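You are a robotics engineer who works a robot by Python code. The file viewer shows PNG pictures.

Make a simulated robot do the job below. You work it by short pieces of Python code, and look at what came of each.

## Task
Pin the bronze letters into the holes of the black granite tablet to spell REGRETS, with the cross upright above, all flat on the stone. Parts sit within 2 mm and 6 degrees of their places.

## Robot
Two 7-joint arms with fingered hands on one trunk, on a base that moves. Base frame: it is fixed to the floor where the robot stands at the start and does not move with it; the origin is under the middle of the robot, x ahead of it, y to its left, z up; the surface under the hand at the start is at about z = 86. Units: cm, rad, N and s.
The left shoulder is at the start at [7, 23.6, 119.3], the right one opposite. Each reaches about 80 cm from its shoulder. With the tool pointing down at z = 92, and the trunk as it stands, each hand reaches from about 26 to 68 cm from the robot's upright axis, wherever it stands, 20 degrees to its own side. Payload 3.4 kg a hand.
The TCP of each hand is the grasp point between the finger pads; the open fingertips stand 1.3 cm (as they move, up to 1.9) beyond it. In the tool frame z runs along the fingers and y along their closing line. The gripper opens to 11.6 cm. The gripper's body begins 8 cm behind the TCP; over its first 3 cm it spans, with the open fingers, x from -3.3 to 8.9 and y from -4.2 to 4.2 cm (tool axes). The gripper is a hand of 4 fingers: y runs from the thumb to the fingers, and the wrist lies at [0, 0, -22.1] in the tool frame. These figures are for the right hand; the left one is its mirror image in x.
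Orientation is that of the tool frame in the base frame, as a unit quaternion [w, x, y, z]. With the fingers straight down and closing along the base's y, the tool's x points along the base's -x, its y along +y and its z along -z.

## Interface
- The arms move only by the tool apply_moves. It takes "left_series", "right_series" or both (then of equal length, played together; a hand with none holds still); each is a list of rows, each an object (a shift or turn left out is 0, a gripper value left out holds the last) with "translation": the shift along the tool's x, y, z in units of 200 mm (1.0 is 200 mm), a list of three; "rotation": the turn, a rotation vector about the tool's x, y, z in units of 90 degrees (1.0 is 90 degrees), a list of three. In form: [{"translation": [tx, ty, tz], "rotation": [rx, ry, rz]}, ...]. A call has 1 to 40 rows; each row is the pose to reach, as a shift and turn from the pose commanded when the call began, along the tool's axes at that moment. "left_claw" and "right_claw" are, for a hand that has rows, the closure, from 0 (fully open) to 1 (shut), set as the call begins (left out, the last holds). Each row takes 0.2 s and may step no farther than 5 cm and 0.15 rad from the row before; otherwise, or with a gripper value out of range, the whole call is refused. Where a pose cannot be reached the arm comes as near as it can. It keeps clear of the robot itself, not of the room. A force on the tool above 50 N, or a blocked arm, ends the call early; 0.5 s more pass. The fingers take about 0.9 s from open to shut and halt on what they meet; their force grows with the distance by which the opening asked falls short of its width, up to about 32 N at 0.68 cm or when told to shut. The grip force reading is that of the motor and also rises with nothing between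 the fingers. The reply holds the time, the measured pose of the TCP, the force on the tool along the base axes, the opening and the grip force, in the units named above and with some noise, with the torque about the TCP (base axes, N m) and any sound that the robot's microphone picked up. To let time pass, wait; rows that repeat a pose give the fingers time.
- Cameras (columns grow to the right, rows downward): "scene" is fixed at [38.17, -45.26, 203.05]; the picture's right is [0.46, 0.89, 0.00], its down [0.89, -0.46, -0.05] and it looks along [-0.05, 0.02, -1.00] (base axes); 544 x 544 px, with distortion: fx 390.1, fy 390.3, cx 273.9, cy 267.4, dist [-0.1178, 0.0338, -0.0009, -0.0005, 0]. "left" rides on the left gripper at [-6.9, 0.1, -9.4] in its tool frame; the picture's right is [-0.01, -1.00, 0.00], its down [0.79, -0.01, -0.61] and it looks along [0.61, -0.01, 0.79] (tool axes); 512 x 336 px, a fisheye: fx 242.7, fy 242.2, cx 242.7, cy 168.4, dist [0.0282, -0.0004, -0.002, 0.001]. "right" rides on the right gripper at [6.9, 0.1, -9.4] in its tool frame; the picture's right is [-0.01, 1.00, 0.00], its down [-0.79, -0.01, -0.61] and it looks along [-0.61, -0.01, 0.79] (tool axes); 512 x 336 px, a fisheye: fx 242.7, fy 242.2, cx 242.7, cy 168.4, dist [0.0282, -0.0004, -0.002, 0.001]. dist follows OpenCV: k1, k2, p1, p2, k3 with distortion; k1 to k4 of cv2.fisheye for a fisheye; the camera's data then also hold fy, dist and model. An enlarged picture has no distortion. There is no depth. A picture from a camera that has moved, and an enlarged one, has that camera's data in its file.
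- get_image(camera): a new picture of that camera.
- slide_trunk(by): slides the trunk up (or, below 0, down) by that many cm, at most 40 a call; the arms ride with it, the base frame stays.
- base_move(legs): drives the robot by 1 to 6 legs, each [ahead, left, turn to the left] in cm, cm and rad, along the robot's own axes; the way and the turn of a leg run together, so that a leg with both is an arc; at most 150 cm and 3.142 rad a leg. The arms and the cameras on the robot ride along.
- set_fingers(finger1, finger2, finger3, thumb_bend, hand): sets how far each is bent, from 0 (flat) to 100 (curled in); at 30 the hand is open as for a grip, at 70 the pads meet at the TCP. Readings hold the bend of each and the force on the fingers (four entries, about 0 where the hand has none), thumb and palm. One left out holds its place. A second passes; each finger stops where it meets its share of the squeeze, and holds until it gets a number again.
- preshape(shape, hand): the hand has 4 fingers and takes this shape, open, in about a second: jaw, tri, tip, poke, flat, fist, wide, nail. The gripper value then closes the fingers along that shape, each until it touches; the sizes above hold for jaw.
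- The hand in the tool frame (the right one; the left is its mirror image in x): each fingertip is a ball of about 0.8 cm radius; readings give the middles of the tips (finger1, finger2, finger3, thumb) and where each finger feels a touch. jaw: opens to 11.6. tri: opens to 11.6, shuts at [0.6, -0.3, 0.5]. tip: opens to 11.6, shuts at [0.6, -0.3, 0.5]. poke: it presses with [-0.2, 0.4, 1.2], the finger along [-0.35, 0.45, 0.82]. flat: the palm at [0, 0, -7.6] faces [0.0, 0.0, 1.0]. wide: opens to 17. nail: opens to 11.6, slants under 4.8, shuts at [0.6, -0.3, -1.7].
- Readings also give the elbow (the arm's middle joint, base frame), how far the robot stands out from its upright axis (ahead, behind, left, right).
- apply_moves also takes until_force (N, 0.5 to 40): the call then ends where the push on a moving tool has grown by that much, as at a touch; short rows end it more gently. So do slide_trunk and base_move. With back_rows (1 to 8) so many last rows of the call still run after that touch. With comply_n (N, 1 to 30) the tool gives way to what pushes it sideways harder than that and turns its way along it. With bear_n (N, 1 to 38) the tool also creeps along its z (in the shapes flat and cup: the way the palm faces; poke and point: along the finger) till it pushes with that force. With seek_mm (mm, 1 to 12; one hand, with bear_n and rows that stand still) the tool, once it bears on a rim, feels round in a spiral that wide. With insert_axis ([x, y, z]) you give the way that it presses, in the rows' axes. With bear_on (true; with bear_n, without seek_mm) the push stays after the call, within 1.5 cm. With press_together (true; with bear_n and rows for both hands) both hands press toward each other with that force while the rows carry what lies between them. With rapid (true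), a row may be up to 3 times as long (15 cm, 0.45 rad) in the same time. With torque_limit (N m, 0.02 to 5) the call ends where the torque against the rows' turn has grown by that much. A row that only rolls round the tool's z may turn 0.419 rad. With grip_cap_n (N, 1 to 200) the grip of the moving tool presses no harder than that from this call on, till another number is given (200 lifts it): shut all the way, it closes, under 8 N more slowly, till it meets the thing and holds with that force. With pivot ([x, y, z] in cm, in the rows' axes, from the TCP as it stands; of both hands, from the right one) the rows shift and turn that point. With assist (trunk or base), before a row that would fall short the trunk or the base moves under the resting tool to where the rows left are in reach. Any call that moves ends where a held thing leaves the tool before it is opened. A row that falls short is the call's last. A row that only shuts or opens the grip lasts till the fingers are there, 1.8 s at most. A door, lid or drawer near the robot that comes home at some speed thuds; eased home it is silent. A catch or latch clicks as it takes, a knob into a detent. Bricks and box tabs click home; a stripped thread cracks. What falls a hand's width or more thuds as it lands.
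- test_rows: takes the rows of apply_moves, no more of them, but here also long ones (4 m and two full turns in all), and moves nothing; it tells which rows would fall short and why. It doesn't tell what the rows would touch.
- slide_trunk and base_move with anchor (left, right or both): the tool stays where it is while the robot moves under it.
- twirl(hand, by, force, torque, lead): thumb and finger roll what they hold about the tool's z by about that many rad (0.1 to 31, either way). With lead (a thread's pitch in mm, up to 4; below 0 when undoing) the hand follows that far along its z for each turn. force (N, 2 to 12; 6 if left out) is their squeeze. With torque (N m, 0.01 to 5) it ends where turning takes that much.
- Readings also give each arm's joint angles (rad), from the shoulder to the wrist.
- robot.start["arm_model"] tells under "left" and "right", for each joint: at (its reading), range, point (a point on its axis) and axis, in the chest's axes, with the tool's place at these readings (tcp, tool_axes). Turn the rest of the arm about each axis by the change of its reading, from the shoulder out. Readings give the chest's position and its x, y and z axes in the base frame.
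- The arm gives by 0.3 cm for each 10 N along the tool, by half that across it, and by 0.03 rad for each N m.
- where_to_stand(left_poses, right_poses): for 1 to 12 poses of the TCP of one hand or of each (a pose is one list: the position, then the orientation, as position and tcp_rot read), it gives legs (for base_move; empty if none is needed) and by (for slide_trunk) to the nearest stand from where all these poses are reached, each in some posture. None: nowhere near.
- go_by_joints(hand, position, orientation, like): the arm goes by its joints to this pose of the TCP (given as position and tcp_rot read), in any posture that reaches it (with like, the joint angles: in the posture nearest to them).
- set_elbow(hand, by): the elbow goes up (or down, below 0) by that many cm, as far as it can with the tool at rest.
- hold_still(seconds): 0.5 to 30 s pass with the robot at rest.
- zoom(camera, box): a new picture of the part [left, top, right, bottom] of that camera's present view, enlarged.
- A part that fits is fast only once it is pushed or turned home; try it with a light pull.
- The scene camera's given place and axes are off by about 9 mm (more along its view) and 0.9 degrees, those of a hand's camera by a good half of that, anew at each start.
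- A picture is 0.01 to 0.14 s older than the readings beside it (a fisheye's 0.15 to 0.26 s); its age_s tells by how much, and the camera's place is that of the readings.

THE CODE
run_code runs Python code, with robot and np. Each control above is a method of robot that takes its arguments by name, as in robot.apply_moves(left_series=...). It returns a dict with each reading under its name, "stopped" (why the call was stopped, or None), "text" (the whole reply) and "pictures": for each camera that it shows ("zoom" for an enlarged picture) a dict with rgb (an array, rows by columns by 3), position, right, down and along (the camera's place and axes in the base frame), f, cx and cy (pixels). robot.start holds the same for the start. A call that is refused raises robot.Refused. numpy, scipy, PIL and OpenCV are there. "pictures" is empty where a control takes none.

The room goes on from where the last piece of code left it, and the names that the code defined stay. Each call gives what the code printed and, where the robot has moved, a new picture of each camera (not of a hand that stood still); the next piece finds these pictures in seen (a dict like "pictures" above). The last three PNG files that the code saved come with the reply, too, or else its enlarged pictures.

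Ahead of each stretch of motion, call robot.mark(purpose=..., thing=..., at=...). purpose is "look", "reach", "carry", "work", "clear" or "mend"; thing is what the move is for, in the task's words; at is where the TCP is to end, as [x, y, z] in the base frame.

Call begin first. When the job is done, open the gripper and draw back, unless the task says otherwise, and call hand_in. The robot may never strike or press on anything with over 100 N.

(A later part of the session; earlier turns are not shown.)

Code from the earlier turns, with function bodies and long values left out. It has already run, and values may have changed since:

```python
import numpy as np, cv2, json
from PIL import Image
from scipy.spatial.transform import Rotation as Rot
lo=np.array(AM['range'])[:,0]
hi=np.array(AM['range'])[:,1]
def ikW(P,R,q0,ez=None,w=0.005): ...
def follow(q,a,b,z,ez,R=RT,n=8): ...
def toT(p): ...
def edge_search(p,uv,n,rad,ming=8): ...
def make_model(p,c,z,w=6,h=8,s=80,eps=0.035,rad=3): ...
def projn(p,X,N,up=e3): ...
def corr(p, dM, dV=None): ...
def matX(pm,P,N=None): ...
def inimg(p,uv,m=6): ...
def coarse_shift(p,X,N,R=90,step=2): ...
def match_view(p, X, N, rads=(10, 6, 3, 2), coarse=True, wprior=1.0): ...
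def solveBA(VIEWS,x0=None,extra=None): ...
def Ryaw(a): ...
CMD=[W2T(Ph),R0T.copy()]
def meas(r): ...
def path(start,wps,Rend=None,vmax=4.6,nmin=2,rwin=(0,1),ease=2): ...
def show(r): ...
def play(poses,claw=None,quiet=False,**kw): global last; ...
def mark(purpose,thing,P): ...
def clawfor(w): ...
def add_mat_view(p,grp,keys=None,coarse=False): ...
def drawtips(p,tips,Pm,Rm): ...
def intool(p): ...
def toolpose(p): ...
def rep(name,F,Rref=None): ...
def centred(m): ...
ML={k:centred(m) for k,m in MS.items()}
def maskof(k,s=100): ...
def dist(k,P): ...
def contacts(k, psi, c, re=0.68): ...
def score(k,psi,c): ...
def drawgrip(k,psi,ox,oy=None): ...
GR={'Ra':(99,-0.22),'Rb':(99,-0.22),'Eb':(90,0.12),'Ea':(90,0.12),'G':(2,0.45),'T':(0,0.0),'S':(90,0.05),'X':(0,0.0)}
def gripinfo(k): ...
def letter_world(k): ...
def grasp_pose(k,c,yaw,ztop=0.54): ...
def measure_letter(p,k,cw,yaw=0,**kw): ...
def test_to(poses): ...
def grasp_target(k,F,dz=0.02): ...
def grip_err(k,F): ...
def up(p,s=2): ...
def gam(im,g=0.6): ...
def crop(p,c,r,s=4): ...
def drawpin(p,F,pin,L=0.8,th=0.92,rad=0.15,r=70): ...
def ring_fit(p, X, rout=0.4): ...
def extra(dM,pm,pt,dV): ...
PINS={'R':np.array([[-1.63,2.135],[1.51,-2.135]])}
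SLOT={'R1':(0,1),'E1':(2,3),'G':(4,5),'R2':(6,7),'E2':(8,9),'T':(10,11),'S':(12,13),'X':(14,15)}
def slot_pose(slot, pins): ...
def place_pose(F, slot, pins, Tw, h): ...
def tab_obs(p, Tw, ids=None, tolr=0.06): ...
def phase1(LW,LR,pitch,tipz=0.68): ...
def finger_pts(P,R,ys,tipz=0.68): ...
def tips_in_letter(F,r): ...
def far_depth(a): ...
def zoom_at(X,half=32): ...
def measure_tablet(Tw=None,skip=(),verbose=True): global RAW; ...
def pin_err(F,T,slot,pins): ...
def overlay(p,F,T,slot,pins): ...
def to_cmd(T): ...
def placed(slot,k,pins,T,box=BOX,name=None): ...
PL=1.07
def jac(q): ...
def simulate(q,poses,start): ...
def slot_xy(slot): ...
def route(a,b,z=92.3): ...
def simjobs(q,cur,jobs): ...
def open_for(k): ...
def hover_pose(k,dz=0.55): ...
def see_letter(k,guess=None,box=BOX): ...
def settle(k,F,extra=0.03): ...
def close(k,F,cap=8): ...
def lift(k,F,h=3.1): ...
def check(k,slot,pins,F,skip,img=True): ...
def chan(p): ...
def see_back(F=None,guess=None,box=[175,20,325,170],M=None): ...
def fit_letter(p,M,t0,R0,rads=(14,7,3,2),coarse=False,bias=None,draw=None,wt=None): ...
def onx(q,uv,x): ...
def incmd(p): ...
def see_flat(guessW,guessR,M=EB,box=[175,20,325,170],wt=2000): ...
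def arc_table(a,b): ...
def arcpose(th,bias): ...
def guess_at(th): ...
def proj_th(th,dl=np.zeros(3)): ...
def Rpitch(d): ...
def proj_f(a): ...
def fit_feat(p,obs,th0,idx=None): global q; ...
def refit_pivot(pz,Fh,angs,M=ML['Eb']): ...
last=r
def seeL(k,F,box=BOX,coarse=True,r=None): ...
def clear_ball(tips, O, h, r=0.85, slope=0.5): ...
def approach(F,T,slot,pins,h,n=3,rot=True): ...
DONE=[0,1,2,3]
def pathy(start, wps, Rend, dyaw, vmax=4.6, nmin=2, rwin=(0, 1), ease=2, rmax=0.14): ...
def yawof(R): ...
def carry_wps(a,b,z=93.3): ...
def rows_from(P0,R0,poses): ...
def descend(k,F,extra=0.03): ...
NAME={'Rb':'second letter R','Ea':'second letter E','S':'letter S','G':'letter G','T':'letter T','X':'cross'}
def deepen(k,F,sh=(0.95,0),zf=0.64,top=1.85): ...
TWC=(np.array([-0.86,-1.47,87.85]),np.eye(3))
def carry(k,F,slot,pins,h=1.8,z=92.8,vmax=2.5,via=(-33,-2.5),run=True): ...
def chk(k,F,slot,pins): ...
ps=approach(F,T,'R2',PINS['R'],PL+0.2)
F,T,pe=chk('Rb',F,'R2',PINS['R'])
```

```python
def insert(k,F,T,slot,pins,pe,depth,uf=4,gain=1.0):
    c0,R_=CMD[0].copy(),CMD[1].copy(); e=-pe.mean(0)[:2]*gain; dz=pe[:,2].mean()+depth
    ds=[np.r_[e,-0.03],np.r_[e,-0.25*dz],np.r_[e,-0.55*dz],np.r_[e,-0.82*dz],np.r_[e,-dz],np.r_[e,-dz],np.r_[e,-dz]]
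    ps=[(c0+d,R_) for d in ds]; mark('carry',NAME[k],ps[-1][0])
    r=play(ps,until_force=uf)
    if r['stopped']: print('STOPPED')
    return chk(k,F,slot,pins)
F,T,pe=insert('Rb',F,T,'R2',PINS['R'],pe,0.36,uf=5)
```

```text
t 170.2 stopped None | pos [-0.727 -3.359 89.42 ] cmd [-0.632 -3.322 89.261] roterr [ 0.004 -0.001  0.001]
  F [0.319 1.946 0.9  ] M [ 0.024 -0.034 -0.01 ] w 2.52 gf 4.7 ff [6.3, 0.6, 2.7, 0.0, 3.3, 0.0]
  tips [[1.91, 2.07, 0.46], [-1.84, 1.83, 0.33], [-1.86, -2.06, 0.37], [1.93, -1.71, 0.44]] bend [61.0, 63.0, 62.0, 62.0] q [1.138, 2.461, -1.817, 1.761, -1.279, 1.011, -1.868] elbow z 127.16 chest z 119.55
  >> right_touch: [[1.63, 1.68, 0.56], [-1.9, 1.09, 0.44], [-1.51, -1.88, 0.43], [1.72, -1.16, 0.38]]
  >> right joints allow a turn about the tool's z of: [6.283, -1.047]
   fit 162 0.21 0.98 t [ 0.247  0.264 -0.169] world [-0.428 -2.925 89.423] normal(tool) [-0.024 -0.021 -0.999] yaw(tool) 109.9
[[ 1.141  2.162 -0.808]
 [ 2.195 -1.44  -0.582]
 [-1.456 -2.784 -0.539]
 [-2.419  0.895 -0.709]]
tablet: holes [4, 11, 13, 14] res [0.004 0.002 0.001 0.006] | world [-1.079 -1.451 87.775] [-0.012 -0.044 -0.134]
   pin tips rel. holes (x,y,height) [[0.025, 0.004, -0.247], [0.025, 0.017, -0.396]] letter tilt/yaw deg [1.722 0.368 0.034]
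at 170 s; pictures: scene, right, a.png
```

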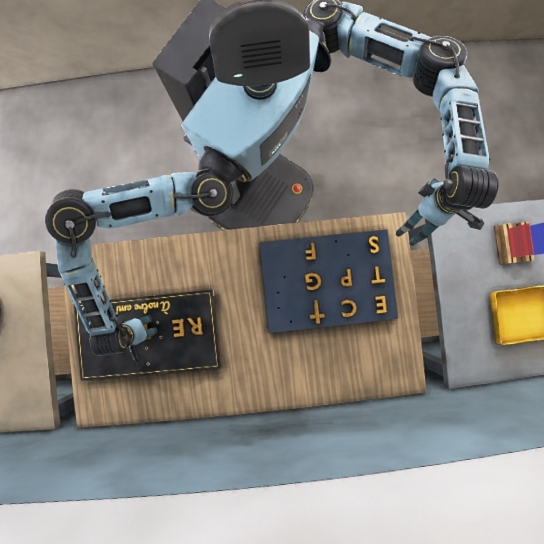

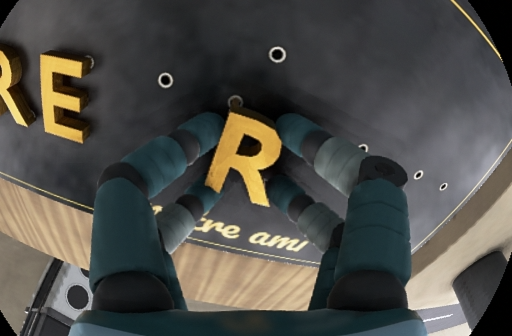

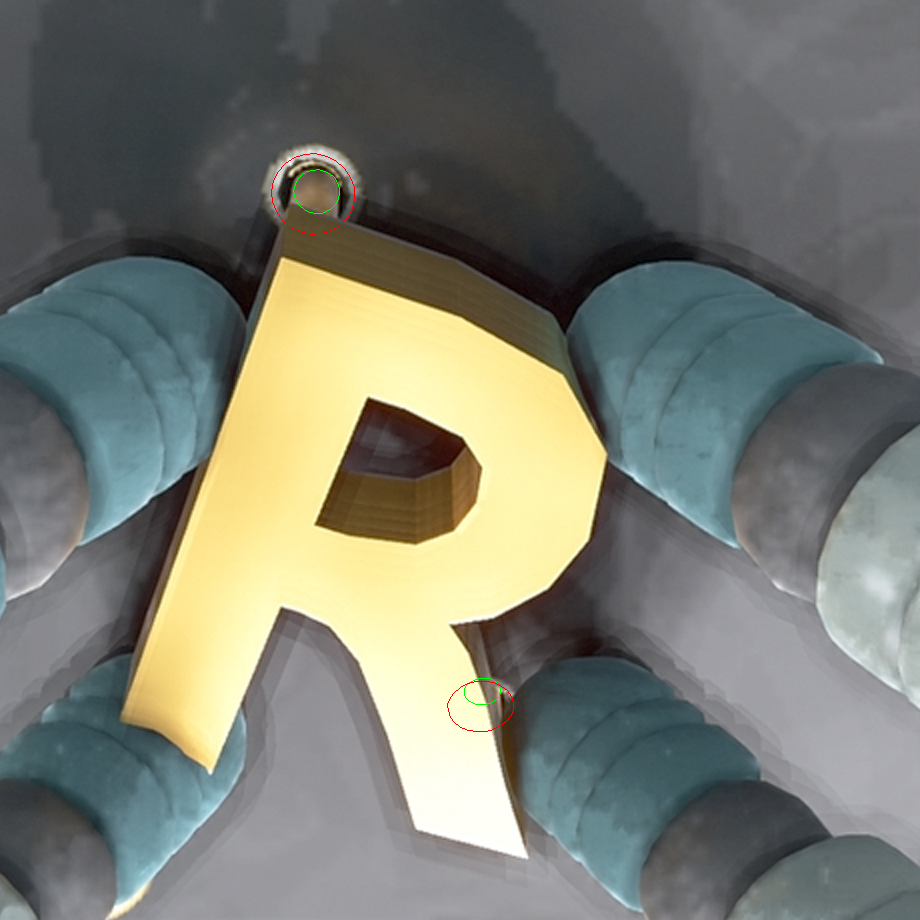

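```python
def release(k,slot,pins,w,still=4,h=3.0,box=[170,40,330,200],sh=(0,0)):
    c0,R_=CMD[0].copy(),CMD[1].copy()
    ps=[(c0+np.r_[np.array(sh)*min(1,d/0.3),d],R_) for d in [0]*still+[0.3,0.9,1.8,h-0.4,h,h,h]]
    mark('clear',NAME[k],ps[-1][0])
    r=play(ps,claw=clawfor(w))
    T=measure_tablet(skip=tuple(DONE)+SLOT[slot])
    Fp,pe,p=placed(slot,k,pins,T,box=box); Image.fromarray(Fp['im']).save('a.png'); return T,pe
T,pe=release('Rb','R2',PINS['R'],4.6)
```

```text
t 173.5 stopped None | pos [-0.729 -3.327 92.21 ] cmd [-0.632 -3.322 92.261] roterr [ 0.004 -0.001 -0.001]
  F [-0.59   0.415  0.2  ] M [ 0.002  0.022 -0.02 ] w 4.69 gf 0.1 ff [0.1, 0.0, 0.0, 0.1, 0.0, 0.0]
  tips [[1.88, 3.23, 0.49], [-1.93, 3.02, 0.46], [-1.85, -3.13, 0.39], [1.86, -3.12, 0.34]] bend [54.0, 54.0, 54.0, 54.0] q [1.114, 2.512, -1.728, 1.784, -1.25, 1.089, -1.876] elbow z 127.92 chest z 119.26
  >> right joints allow a turn about the tool's z of: [6.283, -1.047]
tablet: holes [4, 8, 9, 11, 13, 14] res [0.003 0.014 0.002 0.003 0.002 0.016] | world [-0.952 -1.65  87.96 ] [-0.082 -0.013 -0.093]
   pin tips rel. holes (x,y,height) [[-0.048, 0.077, -1.02], [-0.049, 0.085, -1.043]] letter tilt/yaw deg [0.136 0.238 0.012]
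   gap under letter at pins [0.05  0.027] fit 213 0.16 0.99
at 173 s; pictures: scene, right, a.png
```

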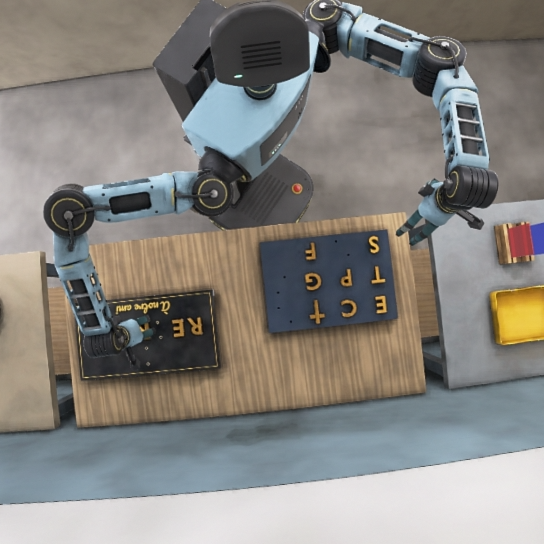

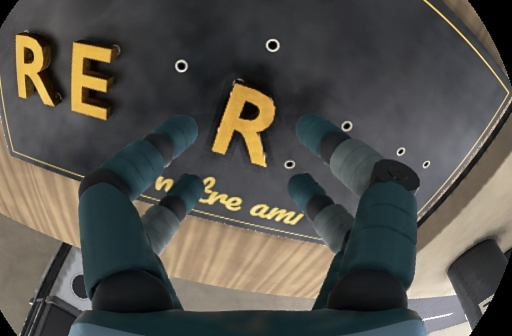

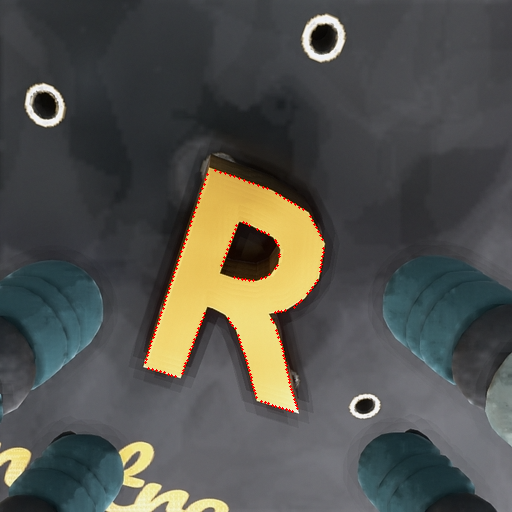

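```python
DONE=[0,1,2,3,6,7]
GR['Ea']=(90,0.04)
def reach_plan(k,dz=1.1,z=95.0,via=(-33,-2.0),vmax=4.6):
    Ph,Rh=hover_pose(k,dz=dz); v=np.array(via,float); d=(v-Ph[:2])/np.linalg.norm(v-Ph[:2])
    wps=[np.r_[CMD[0][:2]+[-6,0],z],np.r_[v,z],np.r_[Ph[:2]+d*9,z-0.5],np.r_[Ph[:2]+d*1.5,z-1.5],Ph]
    ps=path(CMD,wps,Rh,vmax=vmax,rwin=(0.05,0.9)); ps+=[ps[-1]]*2
    print(len(ps),Ph,open_for(k)); test_to(ps)
    Q=simulate(last['right_joint angles'],ps,CMD); print('margin',np.minimum(Q[:,:7]-lo,hi-Q[:,:7]).min(0),'end',Q[-1])
    return ps,Q
ps,Q=reach_plan('Ea'); print(gripinfo('Ea'))
```

```text
20 [-70.313  -3.458  90.426] 3.8000000000001033
every row is in reach
margin [1.786 0.045 0.868 0.295 0.813 0.213 1.171] end [  1.175   0.424  -1.062   1.079  -2.049   1.68   -0.154 110.686]
(np.float64(1.5707963267948966), array([-0.02,  0.04]), array([2.04, 2.08, 2.06, 2.06]), array([ 0.   ,  4.755, -0.   , -0.   ]))
at 173 s; pictures: scene
```

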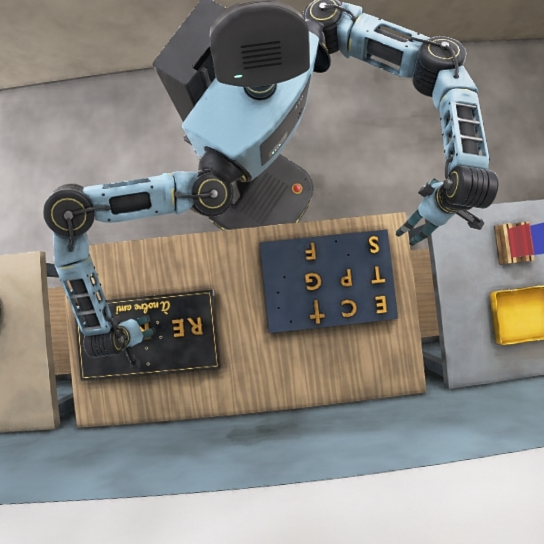

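```python
mark('reach',NAME['Ea'],ps[-1][0])
r=play(ps,claw=clawfor(open_for('Ea')))
F=see_letter('Ea'); Image.fromarray(F['im']).save('a.png'); print(tips_in_letter(F,r))
```

```text
t 177.7 stopped None | pos [-70.36   -3.352  90.22 ] cmd [-70.313  -3.458  90.426] roterr [ 0.001 -0.004 -0.006]
  F [-0.093 -0.036  0.1  ] M [-0.007  0.019  0.02 ] w 3.87 gf 0.0 ff [0.0, 0.0, 0.1, 0.0, 0.0, 0.0]
  tips [[1.88, 2.73, 0.5], [-1.88, 2.68, 0.5], [-1.96, -2.64, 0.47], [1.83, -2.67, 0.46]] bend [57.0, 57.0, 57.0, 56.0] q [1.192, 0.449, -1.105, 1.103, -2.011, 1.665, -0.133] elbow z 110.8 chest z 119.22
  >> right joints allow a turn about the tool's z of: [3.491, -2.793]
   fit n 216 rms 0.21 good 1.00   grip error (tool frame) [-0.068  0.076  0.936] rot [ 0.436  0.388 -0.144]
[[ 2.652  1.987  0.895]
 [ 2.592 -1.772  0.92 ]
 [-2.728 -1.839  0.91 ]
 [-2.748  1.951  0.894]]
at 178 s; pictures: scene, right, a.png
```

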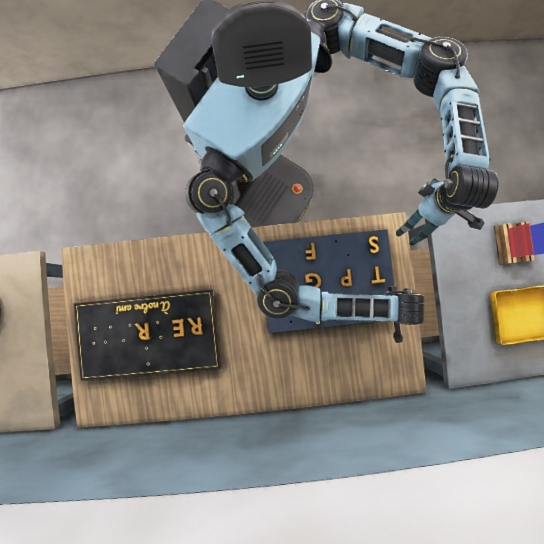

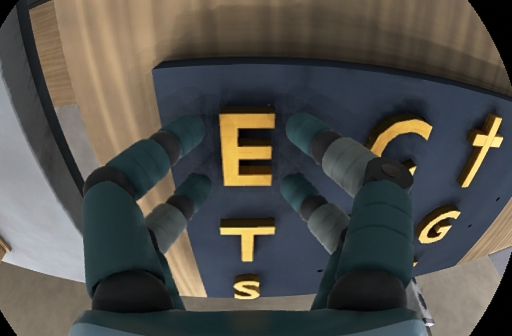

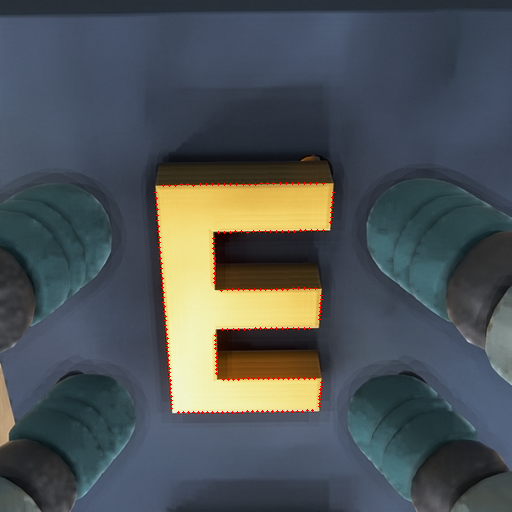

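```python
F=descend('Ea',F,extra=0.03)
```

```text
t 179.1 stopped None | pos [-70.315  -3.496  89.45 ] cmd [-70.237  -3.527  89.46 ] roterr [ 0.002 -0.002 -0.006]
  F [-0.566 -0.755  1.1  ] M [-0.015 -0.017  0.   ] w 3.87 gf 0.1 ff [0.0, 0.0, 0.3, 0.0, 0.1, 0.0]
  tips [[1.88, 2.73, 0.5], [-1.88, 2.68, 0.5], [-1.96, -2.64, 0.47], [1.83, -2.67, 0.46]] bend [57.0, 57.0, 57.0, 56.0] q [1.176, 0.454, -1.11, 1.112, -2.014, 1.648, -0.129] elbow z 110.53 chest z 119.22
  >> right joints allow a turn about the tool's z of: [3.491, -2.793]
   fit n 216 rms 0.22 good 1.00   grip error (tool frame) [ 0.041 -0.079  0.062] rot [ 0.211  0.19  -0.078]
[[ 2.812  1.875  0.018]
 [ 2.756 -1.885  0.03 ]
 [-2.564 -1.957  0.041]
 [-2.589  1.833  0.038]]
at 179 s; pictures: scene, right, a.png
```

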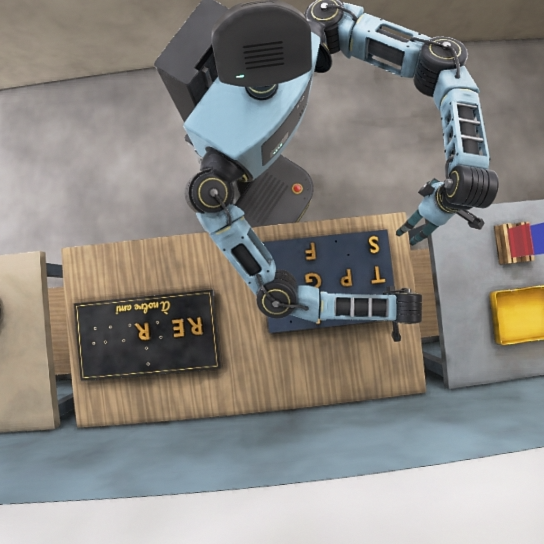

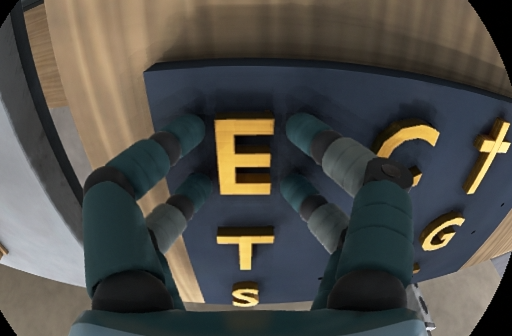

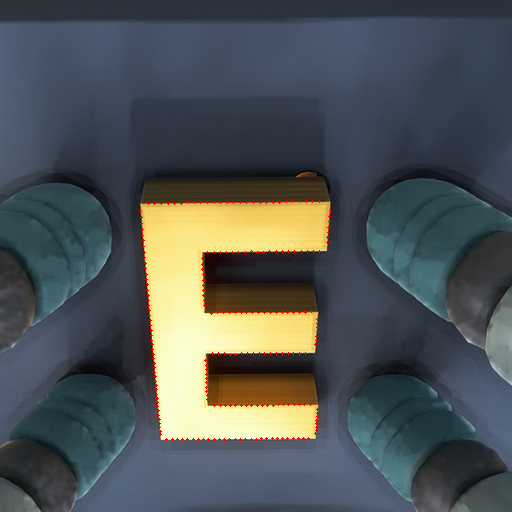

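```python
def close(k,F,cap=4.6,dz=0.0,dxy=(0,0),short=0.9):
    global ZFREE
    w=2*gripinfo(k)[2].min()-1.6-short
    tg=CMD[0]+np.r_[dxy,-dz]
    r=play([(tg,CMD[1].copy())]*5,claw=min(1,clawfor(w)),grip_cap_n=cap)
    F=seeL(k,F); return F
ZFREE=CMD[0][2]
F=close('Ea',F,dz=0.08,dxy=(-0.05,0.04))
```

```text
t 180.2 stopped None | pos [-70.317  -3.464  89.4  ] cmd [-70.287  -3.487  89.38 ] roterr [ 0.002 -0.002 -0.006]
  F [0.343 0.776 0.9  ] M [-0.073 -0.007  0.01 ] w 2.76 gf 4.8 ff [3.5, 4.2, 4.1, 0.1, 3.1, 0.1]
  tips [[1.86, 1.9, 0.41], [-1.91, 2.14, 0.44], [-1.94, -1.99, 0.41], [1.71, -2.13, 0.41]] bend [62.0, 61.0, 62.0, 60.0] q [1.178, 0.45, -1.112, 1.103, -2.016, 1.646, -0.133] elbow z 110.52 chest z 119.22
  >> right_touch: [[1.75, 1.22, 0.44], [-1.89, 1.58, 0.67], [-1.9, -1.52, 0.58], [1.86, -1.53, 0.44]]
  >> right joints allow a turn about the tool's z of: [3.491, -2.793]
   fit 163 0.27 0.98 t [-0.057 -0.025  0.548] world [-70.39   -3.433  88.741] normal(tool) [-0.002  0.001 -1.   ] yaw(tool) 89.0
[[ 1.977  1.884  0.036]
 [ 2.153 -1.889  0.014]
 [-1.977 -1.85   0.039]
 [-2.055  1.802  0.032]]
at 180 s; pictures: scene, right, a.png
```

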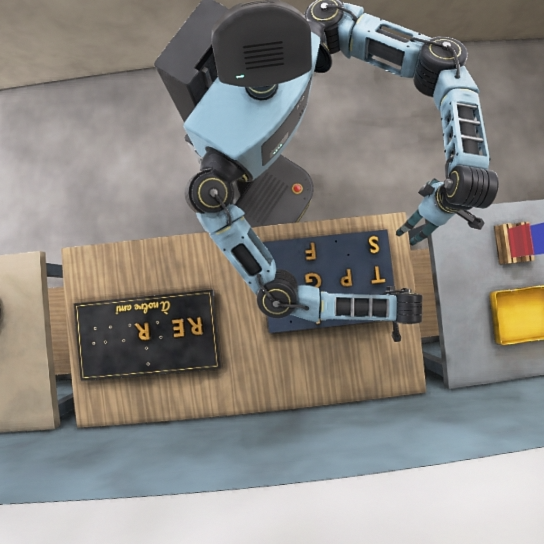

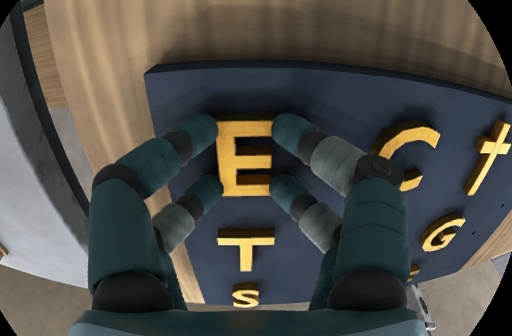

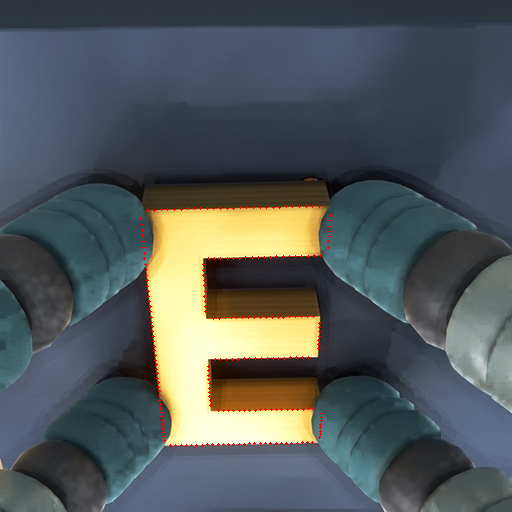

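```python
def deepen(k,F,sh=(0.95,0),zf=0.52,top=1.65):
    c0,Rc=CMD[0].copy(),CMD[1].copy(); sh=np.array(sh,float)
    prof=[(0,0.3),(0,0.8),(0,1.35),(0.03,top),(0.5,top),(0.97,top-0.12),(1,1.2),(1,0.9),(1,zf+0.12),(1,zf),(1,zf),(1,zf)]
    ps=[(c0+np.r_[sh*a,z],Rc) for a,z in prof]
    mark('carry',NAME[k],ps[-1][0])
    r=play(ps); return seeL(k,F)
F=deepen('Ea',F)
```

```text
t 182.7 stopped None | pos [-69.415  -3.384  90.17 ] cmd [-69.337  -3.487  89.9  ] roterr [ 0.002  0.002 -0.006]
  F [ 0.647 -0.286  5.6  ] M [-0.009 -0.004 -0.03 ] w 2.76 gf 4.4 ff [4.0, 4.1, 3.8, 0.0, 3.3, 0.0]
  tips [[1.86, 1.9, 0.41], [-1.9, 2.0, 0.4], [-1.94, -1.99, 0.41], [1.71, -2.13, 0.41]] bend [63.0, 62.0, 62.0, 60.0] q [1.176, 0.489, -1.105, 1.161, -2.002, 1.665, -0.117] elbow z 110.69 chest z 119.26
  >> right_touch: [[1.85, 1.25, 0.42], [-1.94, 1.4, 0.36], [-1.79, -1.4, 0.42], [1.78, -1.48, 0.41]]
  >> right joints allow a turn about the tool's z of: [3.491, -2.793]
   fit 192 0.23 0.98 t [-0.046 -0.042  0.277] world [-69.391  -3.334  89.731] normal(tool) [ 0.01 -0.02 -1.  ] yaw(tool) 89.0
[[ 1.988  1.875 -0.254]
 [ 2.026 -1.886 -0.282]
 [-1.964 -1.86  -0.212]
 [-2.043  1.791 -0.174]]
at 183 s; pictures: scene, right, a.png
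```

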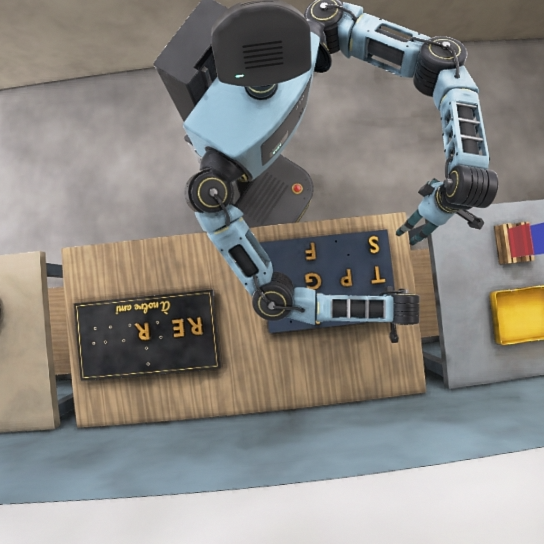

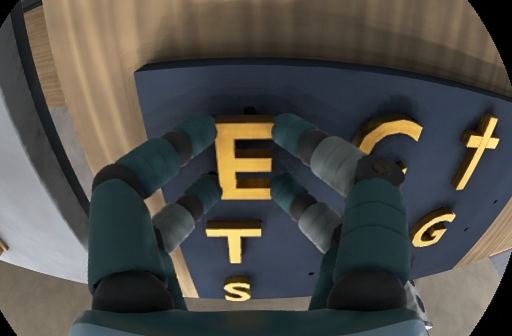

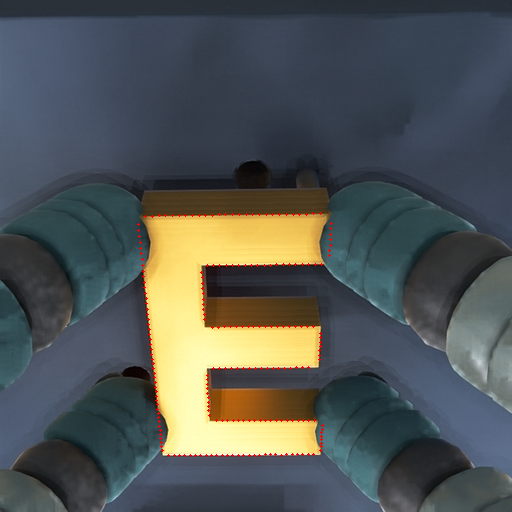

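```python
def pushmore(k,F,d):
    c0,Rc_=CMD[0].copy(),CMD[1].copy()
    ps=[(c0+[0,0,-d*a],Rc_) for a in (0.6,1,1,1)]
    mark('carry',NAME[k],ps[-1][0]); r=play(ps); return seeL(k,F)
F=pushmore('Ea',F,0.15)
ps=carry('Ea',F,'E2',PINS['E'],z=93.0,via=(-33,-2.5))
```

```text
t 183.6 stopped None | pos [-69.448  -3.16   90.06 ] cmd [-69.337  -3.487  89.75 ] roterr [ 0.004  0.003 -0.006]
  F [0.653 0.253 7.4  ] M [-0.013  0.006  0.02 ] w 2.76 gf 5.1 ff [4.0, 4.1, 4.0, 0.0, 3.3, 0.0]
  tips [[1.86, 1.9, 0.41], [-1.9, 2.0, 0.4], [-1.94, -1.99, 0.41], [1.71, -2.13, 0.41]] bend [63.0, 62.0, 62.0, 60.0] q [1.173, 0.49, -1.105, 1.161, -2.004, 1.662, -0.117] elbow z 110.82 chest z 119.26
  >> right_touch: [[1.76, 1.33, 0.4], [-1.89, 1.41, 0.37], [-1.79, -1.38, 0.33], [1.81, -1.45, 0.44]]
  >> right joints allow a turn about the tool's z of: [3.491, -2.793]
   fit 202 0.25 0.95 t [-0.051 -0.044  0.172] world [-69.374  -3.424  89.807] normal(tool) [ 0.011 -0.019 -1.   ] yaw(tool) 89.1
[[ 1.988  1.883 -0.355]
 [ 2.028 -1.878 -0.388]
 [-1.962 -1.854 -0.322]
 [-2.043  1.797 -0.28 ]]
36 [ 4.715 -2.836 90.721] [ 0.625  1.092 -0.754]
every row is in reach
margin [1.774 0.066 0.741 0.286 0.861 0.263 1.286]
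at 184 s; pictures: scene, a.png
```

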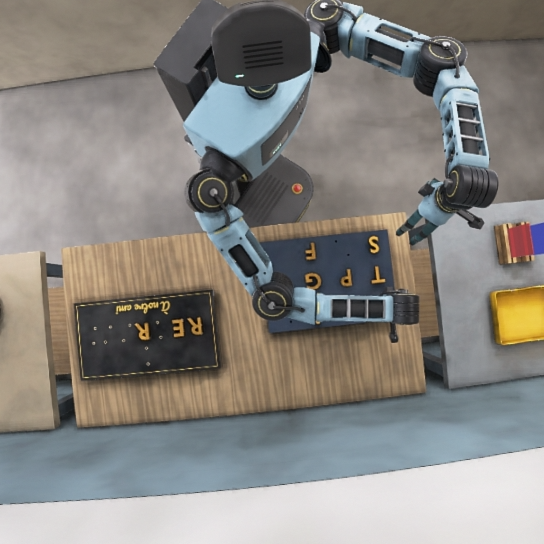

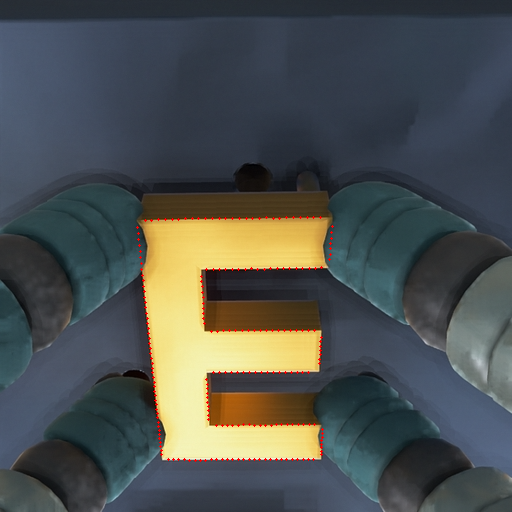

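```python
r=play([(CMD[0].copy(),CMD[1].copy())]*3,grip_cap_n=2.6); F=seeL('Ea',F)
```

```text
t 184.4 stopped None | pos [-69.307  -3.192  89.87 ] cmd [-69.337  -3.487  89.75 ] roterr [ 0.002  0.002 -0.006]
  F [-0.301 -0.331  4.3  ] M [-0.014 -0.048  0.   ] w 2.74 gf 2.8 ff [2.0, 3.0, 2.9, 0.0, 1.6, 0.0]
  tips [[1.91, 2.06, 0.54], [-1.82, 2.03, 0.33], [-1.94, -1.99, 0.41], [1.71, -2.13, 0.41]] bend [62.0, 61.0, 62.0, 60.0] q [1.173, 0.49, -1.107, 1.162, -2.004, 1.66, -0.117] elbow z 110.82 chest z 119.26
  >> right_touch: [[1.79, 1.32, 0.43], [-1.85, 1.52, 0.4], [-1.79, -1.39, 0.33], [1.76, -1.37, 0.41]]
  >> right joints allow a turn about the tool's z of: [3.491, -2.793]
   fit 209 0.22 0.99 t [-0.056  0.011  0.043] world [-69.422  -3.365  89.778] normal(tool) [-0.002  0.002 -1.   ] yaw(tool) 89.1
[[ 2.1    1.933 -0.595]
 [ 2.013 -1.795 -0.378]
 [-2.008 -1.855 -0.468]
 [-2.093  1.797 -0.476]]
at 184 s; pictures: scene, a.png
```

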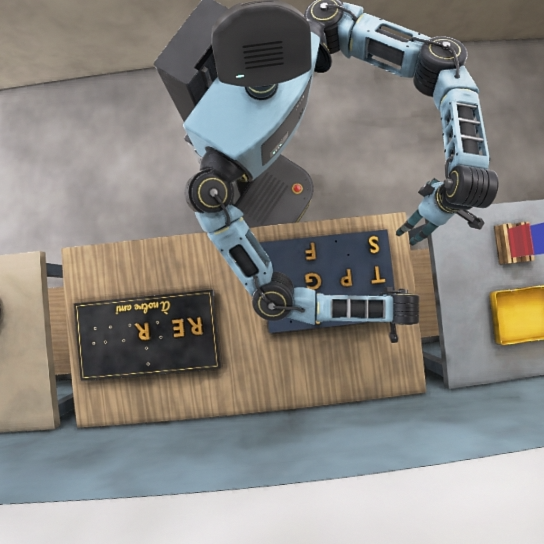

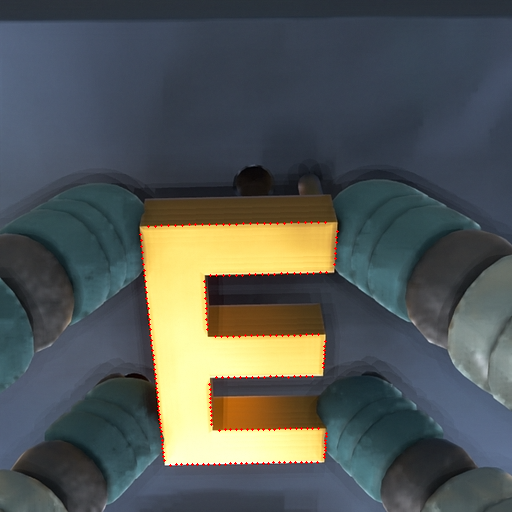

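```python
ps=carry('Ea',F,'E2',PINS['E'],z=92.8,via=(-33,-2.5),h=1.9)
print([P.round(1).tolist() for P,R in ps[:6]+ps[-8:]])
mark('carry',NAME['Ea'],ps[-1][0])
r=play(ps,grip_cap_n=6)
F,T,pe=chk('Ea',F,'E2',PINS['E'])
```

```text
36 [ 4.656 -2.828 90.693] [-0.113 -0.142 -0.7  ]
every row is in reach
margin [1.774 0.08  0.747 0.294 0.862 0.268 1.311]
[[-69.3, -3.5, 90.4], [-69.0, -3.5, 91.5], [-67.6, -3.4, 92.6], [-65.1, -3.4, 92.8], [-62.6, -3.3, 92.8], [-60.1, -3.2, 92.8], [-3.2, -2.8, 92.8], [-0.7, -2.8, 92.8], [1.8, -2.8, 92.7], [3.5, -2.8, 92.1], [4.3, -2.8, 91.2], [4.7, -2.8, 90.7], [4.7, -2.8, 90.7], [4.7, -2.8, 90.7]]
t 191.7 stopped None | pos [ 4.679 -2.865 90.65 ] cmd [ 4.656 -2.828 90.693] roterr [-0.004  0.001  0.   ]
  F [-0.761  0.027 -1.4  ] M [ 0.011 -0.028 -0.02 ] w 2.78 gf 6.2 ff [4.5, 4.9, 5.1, 0.0, 4.3, 0.0]
  tips [[1.95, 1.89, 0.41], [-1.95, 1.94, 0.44], [-1.94, -1.99, 0.41], [1.71, -2.13, 0.41]] bend [63.0, 62.0, 62.0, 60.0] q [1.059, 2.435, -1.819, 1.578, -1.127, 1.021, -1.712] elbow z 127.94 chest z 119.22
  >> right_touch: [[1.81, 1.35, 0.39], [-1.82, 1.37, 0.44], [-1.78, -1.38, 0.27], [1.72, -1.53, 0.39]]
  >> right joints allow a turn about the tool's z of: [5.934, -1.222]
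   fit 203 0.31 0.92 t [-0.05  -0.031  0.098] world [ 4.613 -2.933 90.496] normal(tool) [-0.014  0.008 -1.   ] yaw(tool) 89.0
[[ 1.979  1.96  -0.426]
 [ 1.961 -1.94  -0.399]
 [-1.968 -1.862 -0.4  ]
 [-2.045  1.79  -0.454]]
tablet: holes [4, 11, 13, 14] res [0.005 0.001 0.002 0.006] | world [-1.135 -1.591 87.583] [ 0.007 -0.09  -0.103]
   pin tips rel. holes (x,y,height) [[0.227, 0.104, 0.926], [0.193, 0.096, 0.942]] letter tilt/yaw deg [0.495 0.522 0.396]
at 192 s; pictures: scene, right, a.png
```

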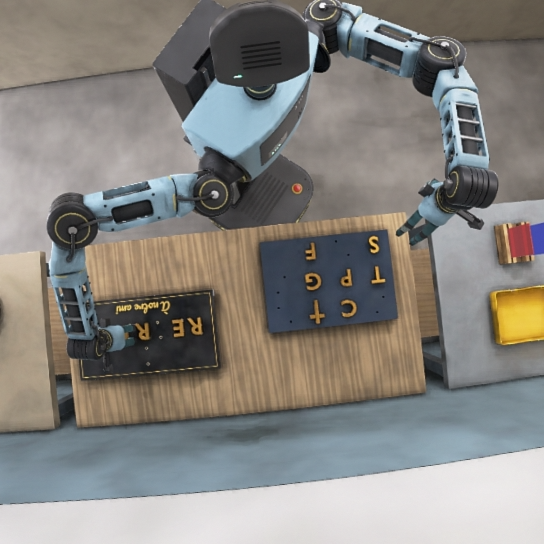

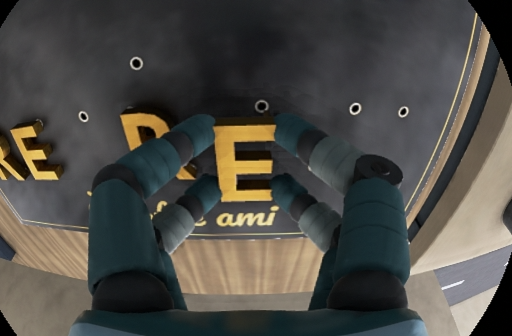

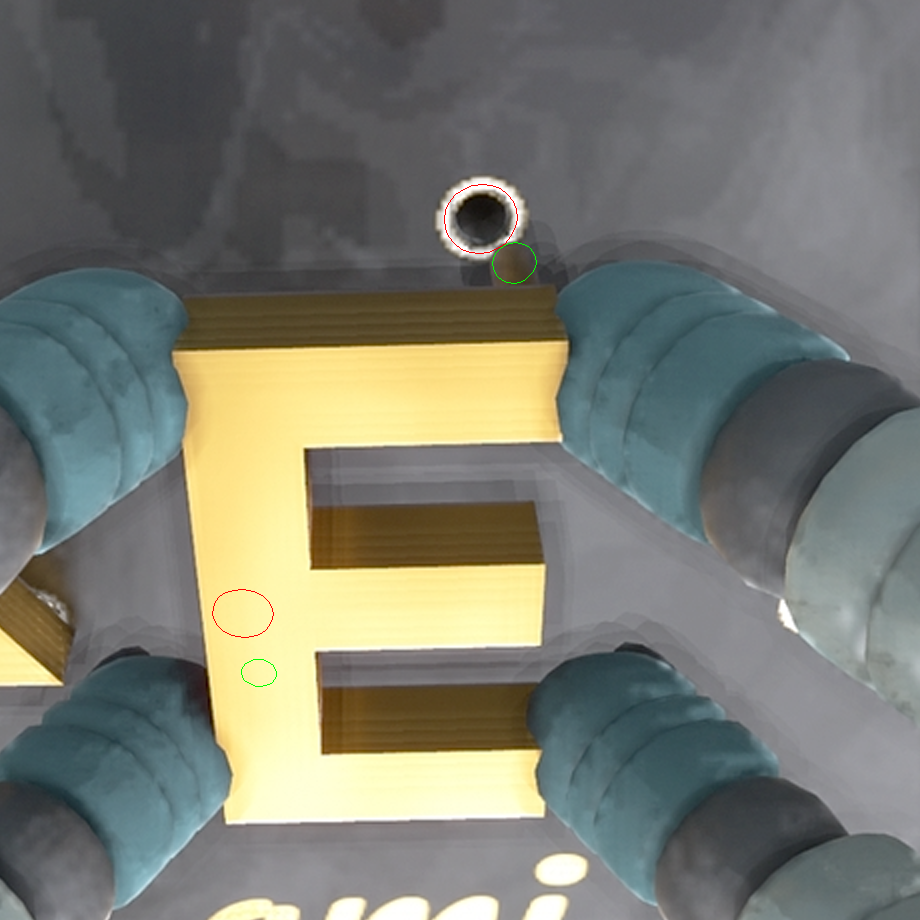

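```python
ps=approach(F,T,'E2',PINS['E'],PL+0.2,rot=False)
ps=[(P+np.array([-0.06,0,0]),R) for P,R in ps]
print(ps[-1][0]-CMD[0]); mark('carry',NAME['Ea'],ps[-1][0])
r=play(ps,until_force=4)
F,T,pe=chk('Ea',F,'E2',PINS['E'])
tE,RE=slot_pose('E2',PINS['E']); tR,RR=slot_pose('R2',PINS['R'])
OR=(ML['Rb']['P']@RR.T+tR-tE)@RE
print(clear_ball(tips_in_letter(F,r),OR,0.52))
```

```text
[-0.268 -0.096 -0.735]
t 192.9 stopped None | pos [ 4.38  -3.034 89.98 ] cmd [ 4.389 -2.924 89.958] roterr [-0.004 -0.001  0.   ]
  F [ 1.005  0.174 -1.7  ] M [ 0.022 -0.002 -0.01 ] w 2.78 gf 6.4 ff [4.6, 4.9, 5.1, 0.0, 4.3, 0.1]
  tips [[1.95, 1.89, 0.41], [-1.95, 1.94, 0.44], [-1.94, -1.99, 0.41], [1.71, -2.13, 0.41]] bend [63.0, 62.0, 62.0, 60.0] q [1.089, 2.429, -1.841, 1.588, -1.161, 1.011, -1.691] elbow z 127.42 chest z 119.4
  >> right_touch: [[1.8, 1.21, 0.39], [-1.88, 1.47, 0.4], [-1.8, -1.37, 0.44], [1.82, -1.5, 0.4]]
  >> right joints allow a turn about the tool's z of: [5.934, -1.396]
   fit 181 0.3 0.9 t [-0.05  -0.031  0.098] world [ 4.354 -3.069 89.795] normal(tool) [-0.015  0.009 -1.   ] yaw(tool) 89.0
[[ 1.979  1.961 -0.424]
 [ 1.962 -1.94  -0.396]
 [-1.968 -1.862 -0.402]
 [-2.045  1.789 -0.457]]
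tablet: holes [4, 11, 13, 14] res [0.003 0.    0.001 0.004] | world [-1.172 -1.633 87.705] [ 0.005 -0.047 -0.023]
   pin tips rel. holes (x,y,height) [[0.001, 0.006, 0.104], [-0.031, -0.004, 0.128]] letter tilt/yaw deg [0.595 0.496 0.362]
[5.15 4.16 0.23 1.01]
at 193 s; pictures: scene, right, a.png
```

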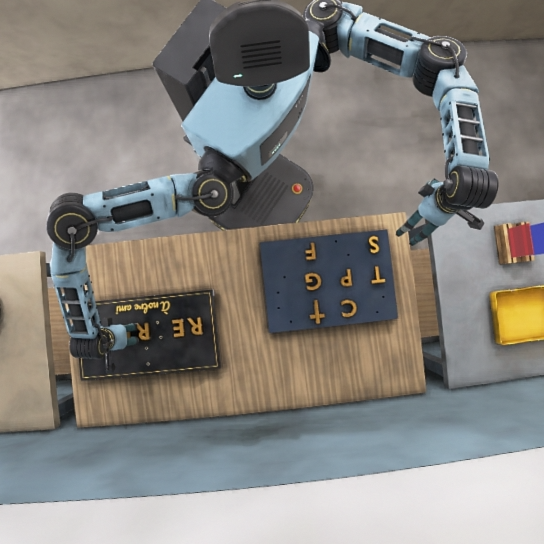

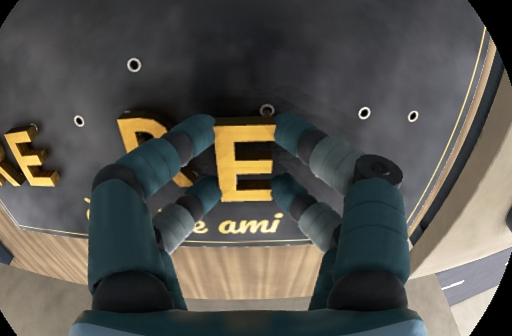

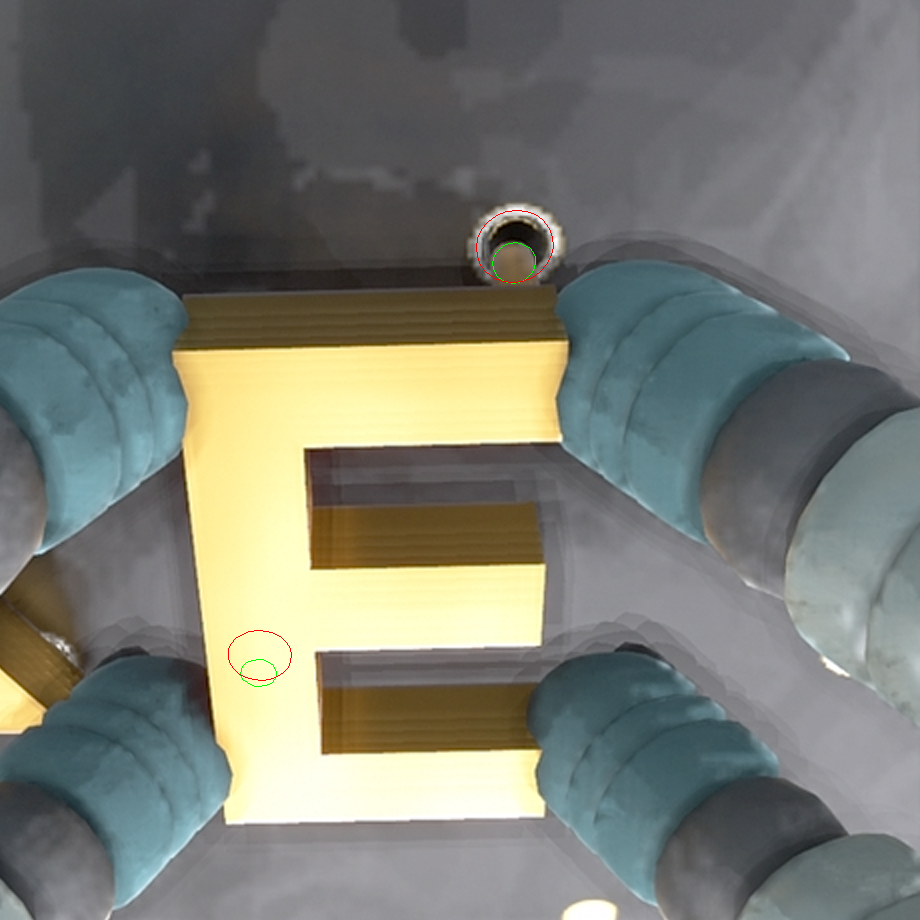

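```python
F,T,pe=insert('Ea',F,T,'E2',PINS['E'],pe,0.55,gain=0)
```

```text
t 194.5 stopped None | pos [ 4.321 -2.939 89.3  ] cmd [ 4.389 -2.924 89.291] roterr [-0.002 -0.     0.   ]
  F [-0.129  0.057  2.   ] M [ 0.009 -0.05   0.02 ] w 2.78 gf 5.8 ff [6.1, 4.8, 5.1, 0.0, 4.3, 0.0]
  tips [[1.95, 1.89, 0.41], [-1.95, 1.94, 0.44], [-1.94, -1.99, 0.41], [1.71, -2.13, 0.41]] bend [63.0, 62.0, 62.0, 60.0] q [1.098, 2.416, -1.859, 1.58, -1.162, 0.995, -1.689] elbow z 127.04 chest z 119.4
  >> right_touch: [[1.92, 1.53, 0.59], [-1.98, 1.43, 0.39], [-1.84, -1.42, 0.43], [2.05, -1.51, 0.38]]
  >> right joints allow a turn about the tool's z of: [5.934, -1.396]
   fit 137 0.24 0.9 t [-0.045 -0.031  0.088] world [ 4.337 -3.004 89.278] normal(tool) [-0.015  0.009 -1.   ] yaw(tool) 89.1
[[ 1.975  1.958 -0.435]
 [ 1.965 -1.942 -0.405]
 [-1.965 -1.871 -0.411]
 [-2.048  1.78  -0.468]]
tablet: holes [4, 11, 13, 14] res [0.004 0.004 0.002 0.004] | world [-1.188 -1.621 87.876] [ 0.011 -0.051 -0.143]
   pin tips rel. holes (x,y,height) [[-0.0, 0.076, -0.589], [-0.024, 0.062, -0.556]] letter tilt/yaw deg [0.681 0.454 0.258]
at 195 s; pictures: scene, right, a.png
```

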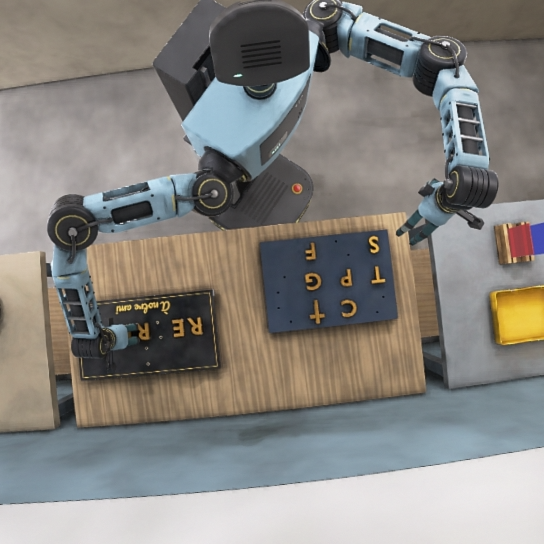

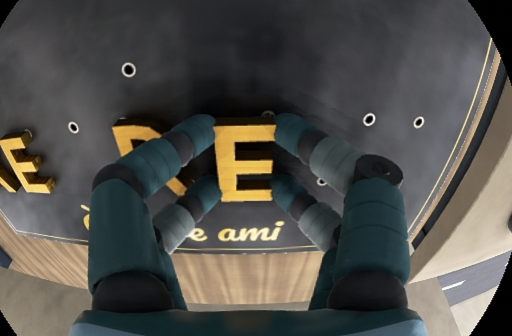

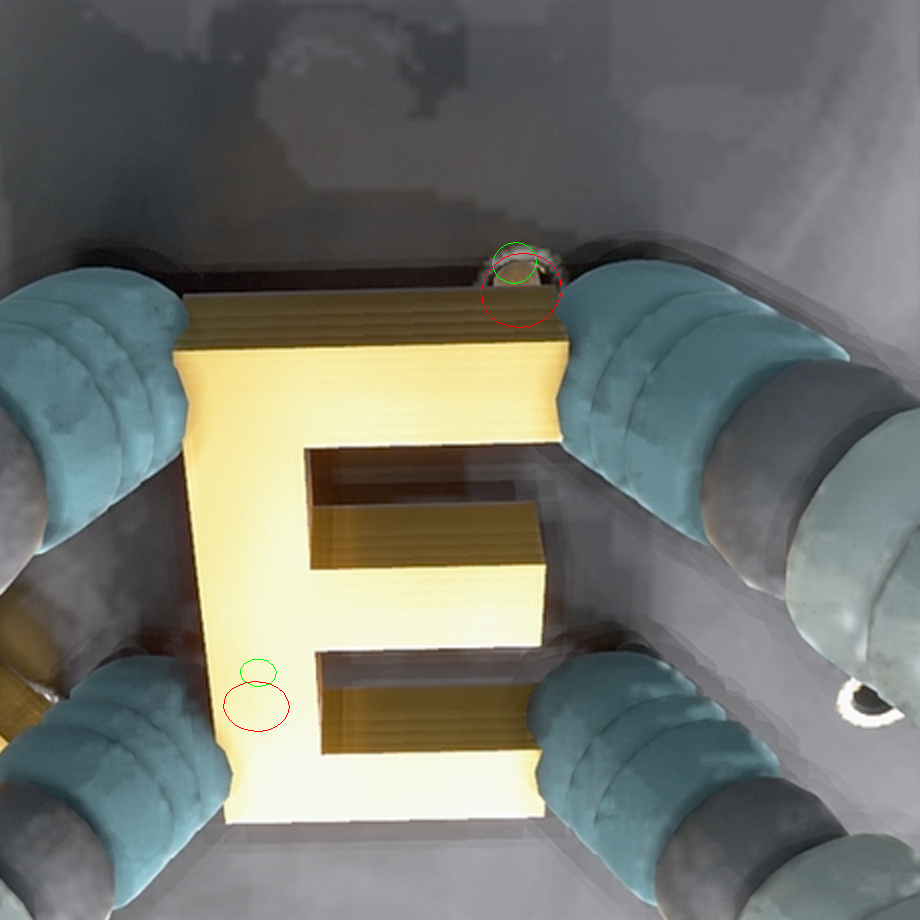

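```python
T,pe=release('Ea','E2',PINS['E'],3.2,still=3)
Fp,pe,p=placed('R2','Rb',PINS['R'],T,box=[90,50,240,200]); Image.fromarray(Fp['im']).save('b.png')
```

```text
t 197.1 stopped None | pos [ 4.342 -2.909 92.37 ] cmd [ 4.389 -2.924 92.291] roterr [-0.004 -0.001  0.   ]
  F [0.818 0.102 0.5  ] M [-0.032 -0.001 -0.01 ] w 3.15 gf 0.1 ff [0.0, 0.0, 0.0, 0.1, 0.0, 0.0]
  tips [[1.93, 2.34, 0.38], [-1.97, 2.43, 0.43], [-1.88, -2.46, 0.45], [1.77, -2.42, 0.52]] bend [60.0, 59.0, 59.0, 59.0] q [1.056, 2.461, -1.78, 1.6, -1.14, 1.056, -1.696] elbow z 128.75 chest z 119.4
  >> right joints allow a turn about the tool's z of: [5.934, -1.396]
tablet: holes [4, 11, 13, 14] res [0.004 0.001 0.001 0.005] | world [-1.102 -1.584 87.752] [ 0.008 -0.076 -0.14 ]
   pin tips rel. holes (x,y,height) [[-0.02, 0.047, -1.005], [-0.019, 0.02, -0.988]] letter tilt/yaw deg [ 0.425  0.348 -0.076]
   gap under letter at pins [0.065 0.082] fit 217 0.21 1.0
   pin tips rel. holes (x,y,height) [[0.023, 0.088, -1.012], [0.013, 0.09, -1.027]] letter tilt/yaw deg [ 0.239 -0.047 -0.105]
   gap under letter at pins [0.058 0.043] fit 119 0.17 1.0
at 197 s; pictures: scene, right, a.png, b.png
```

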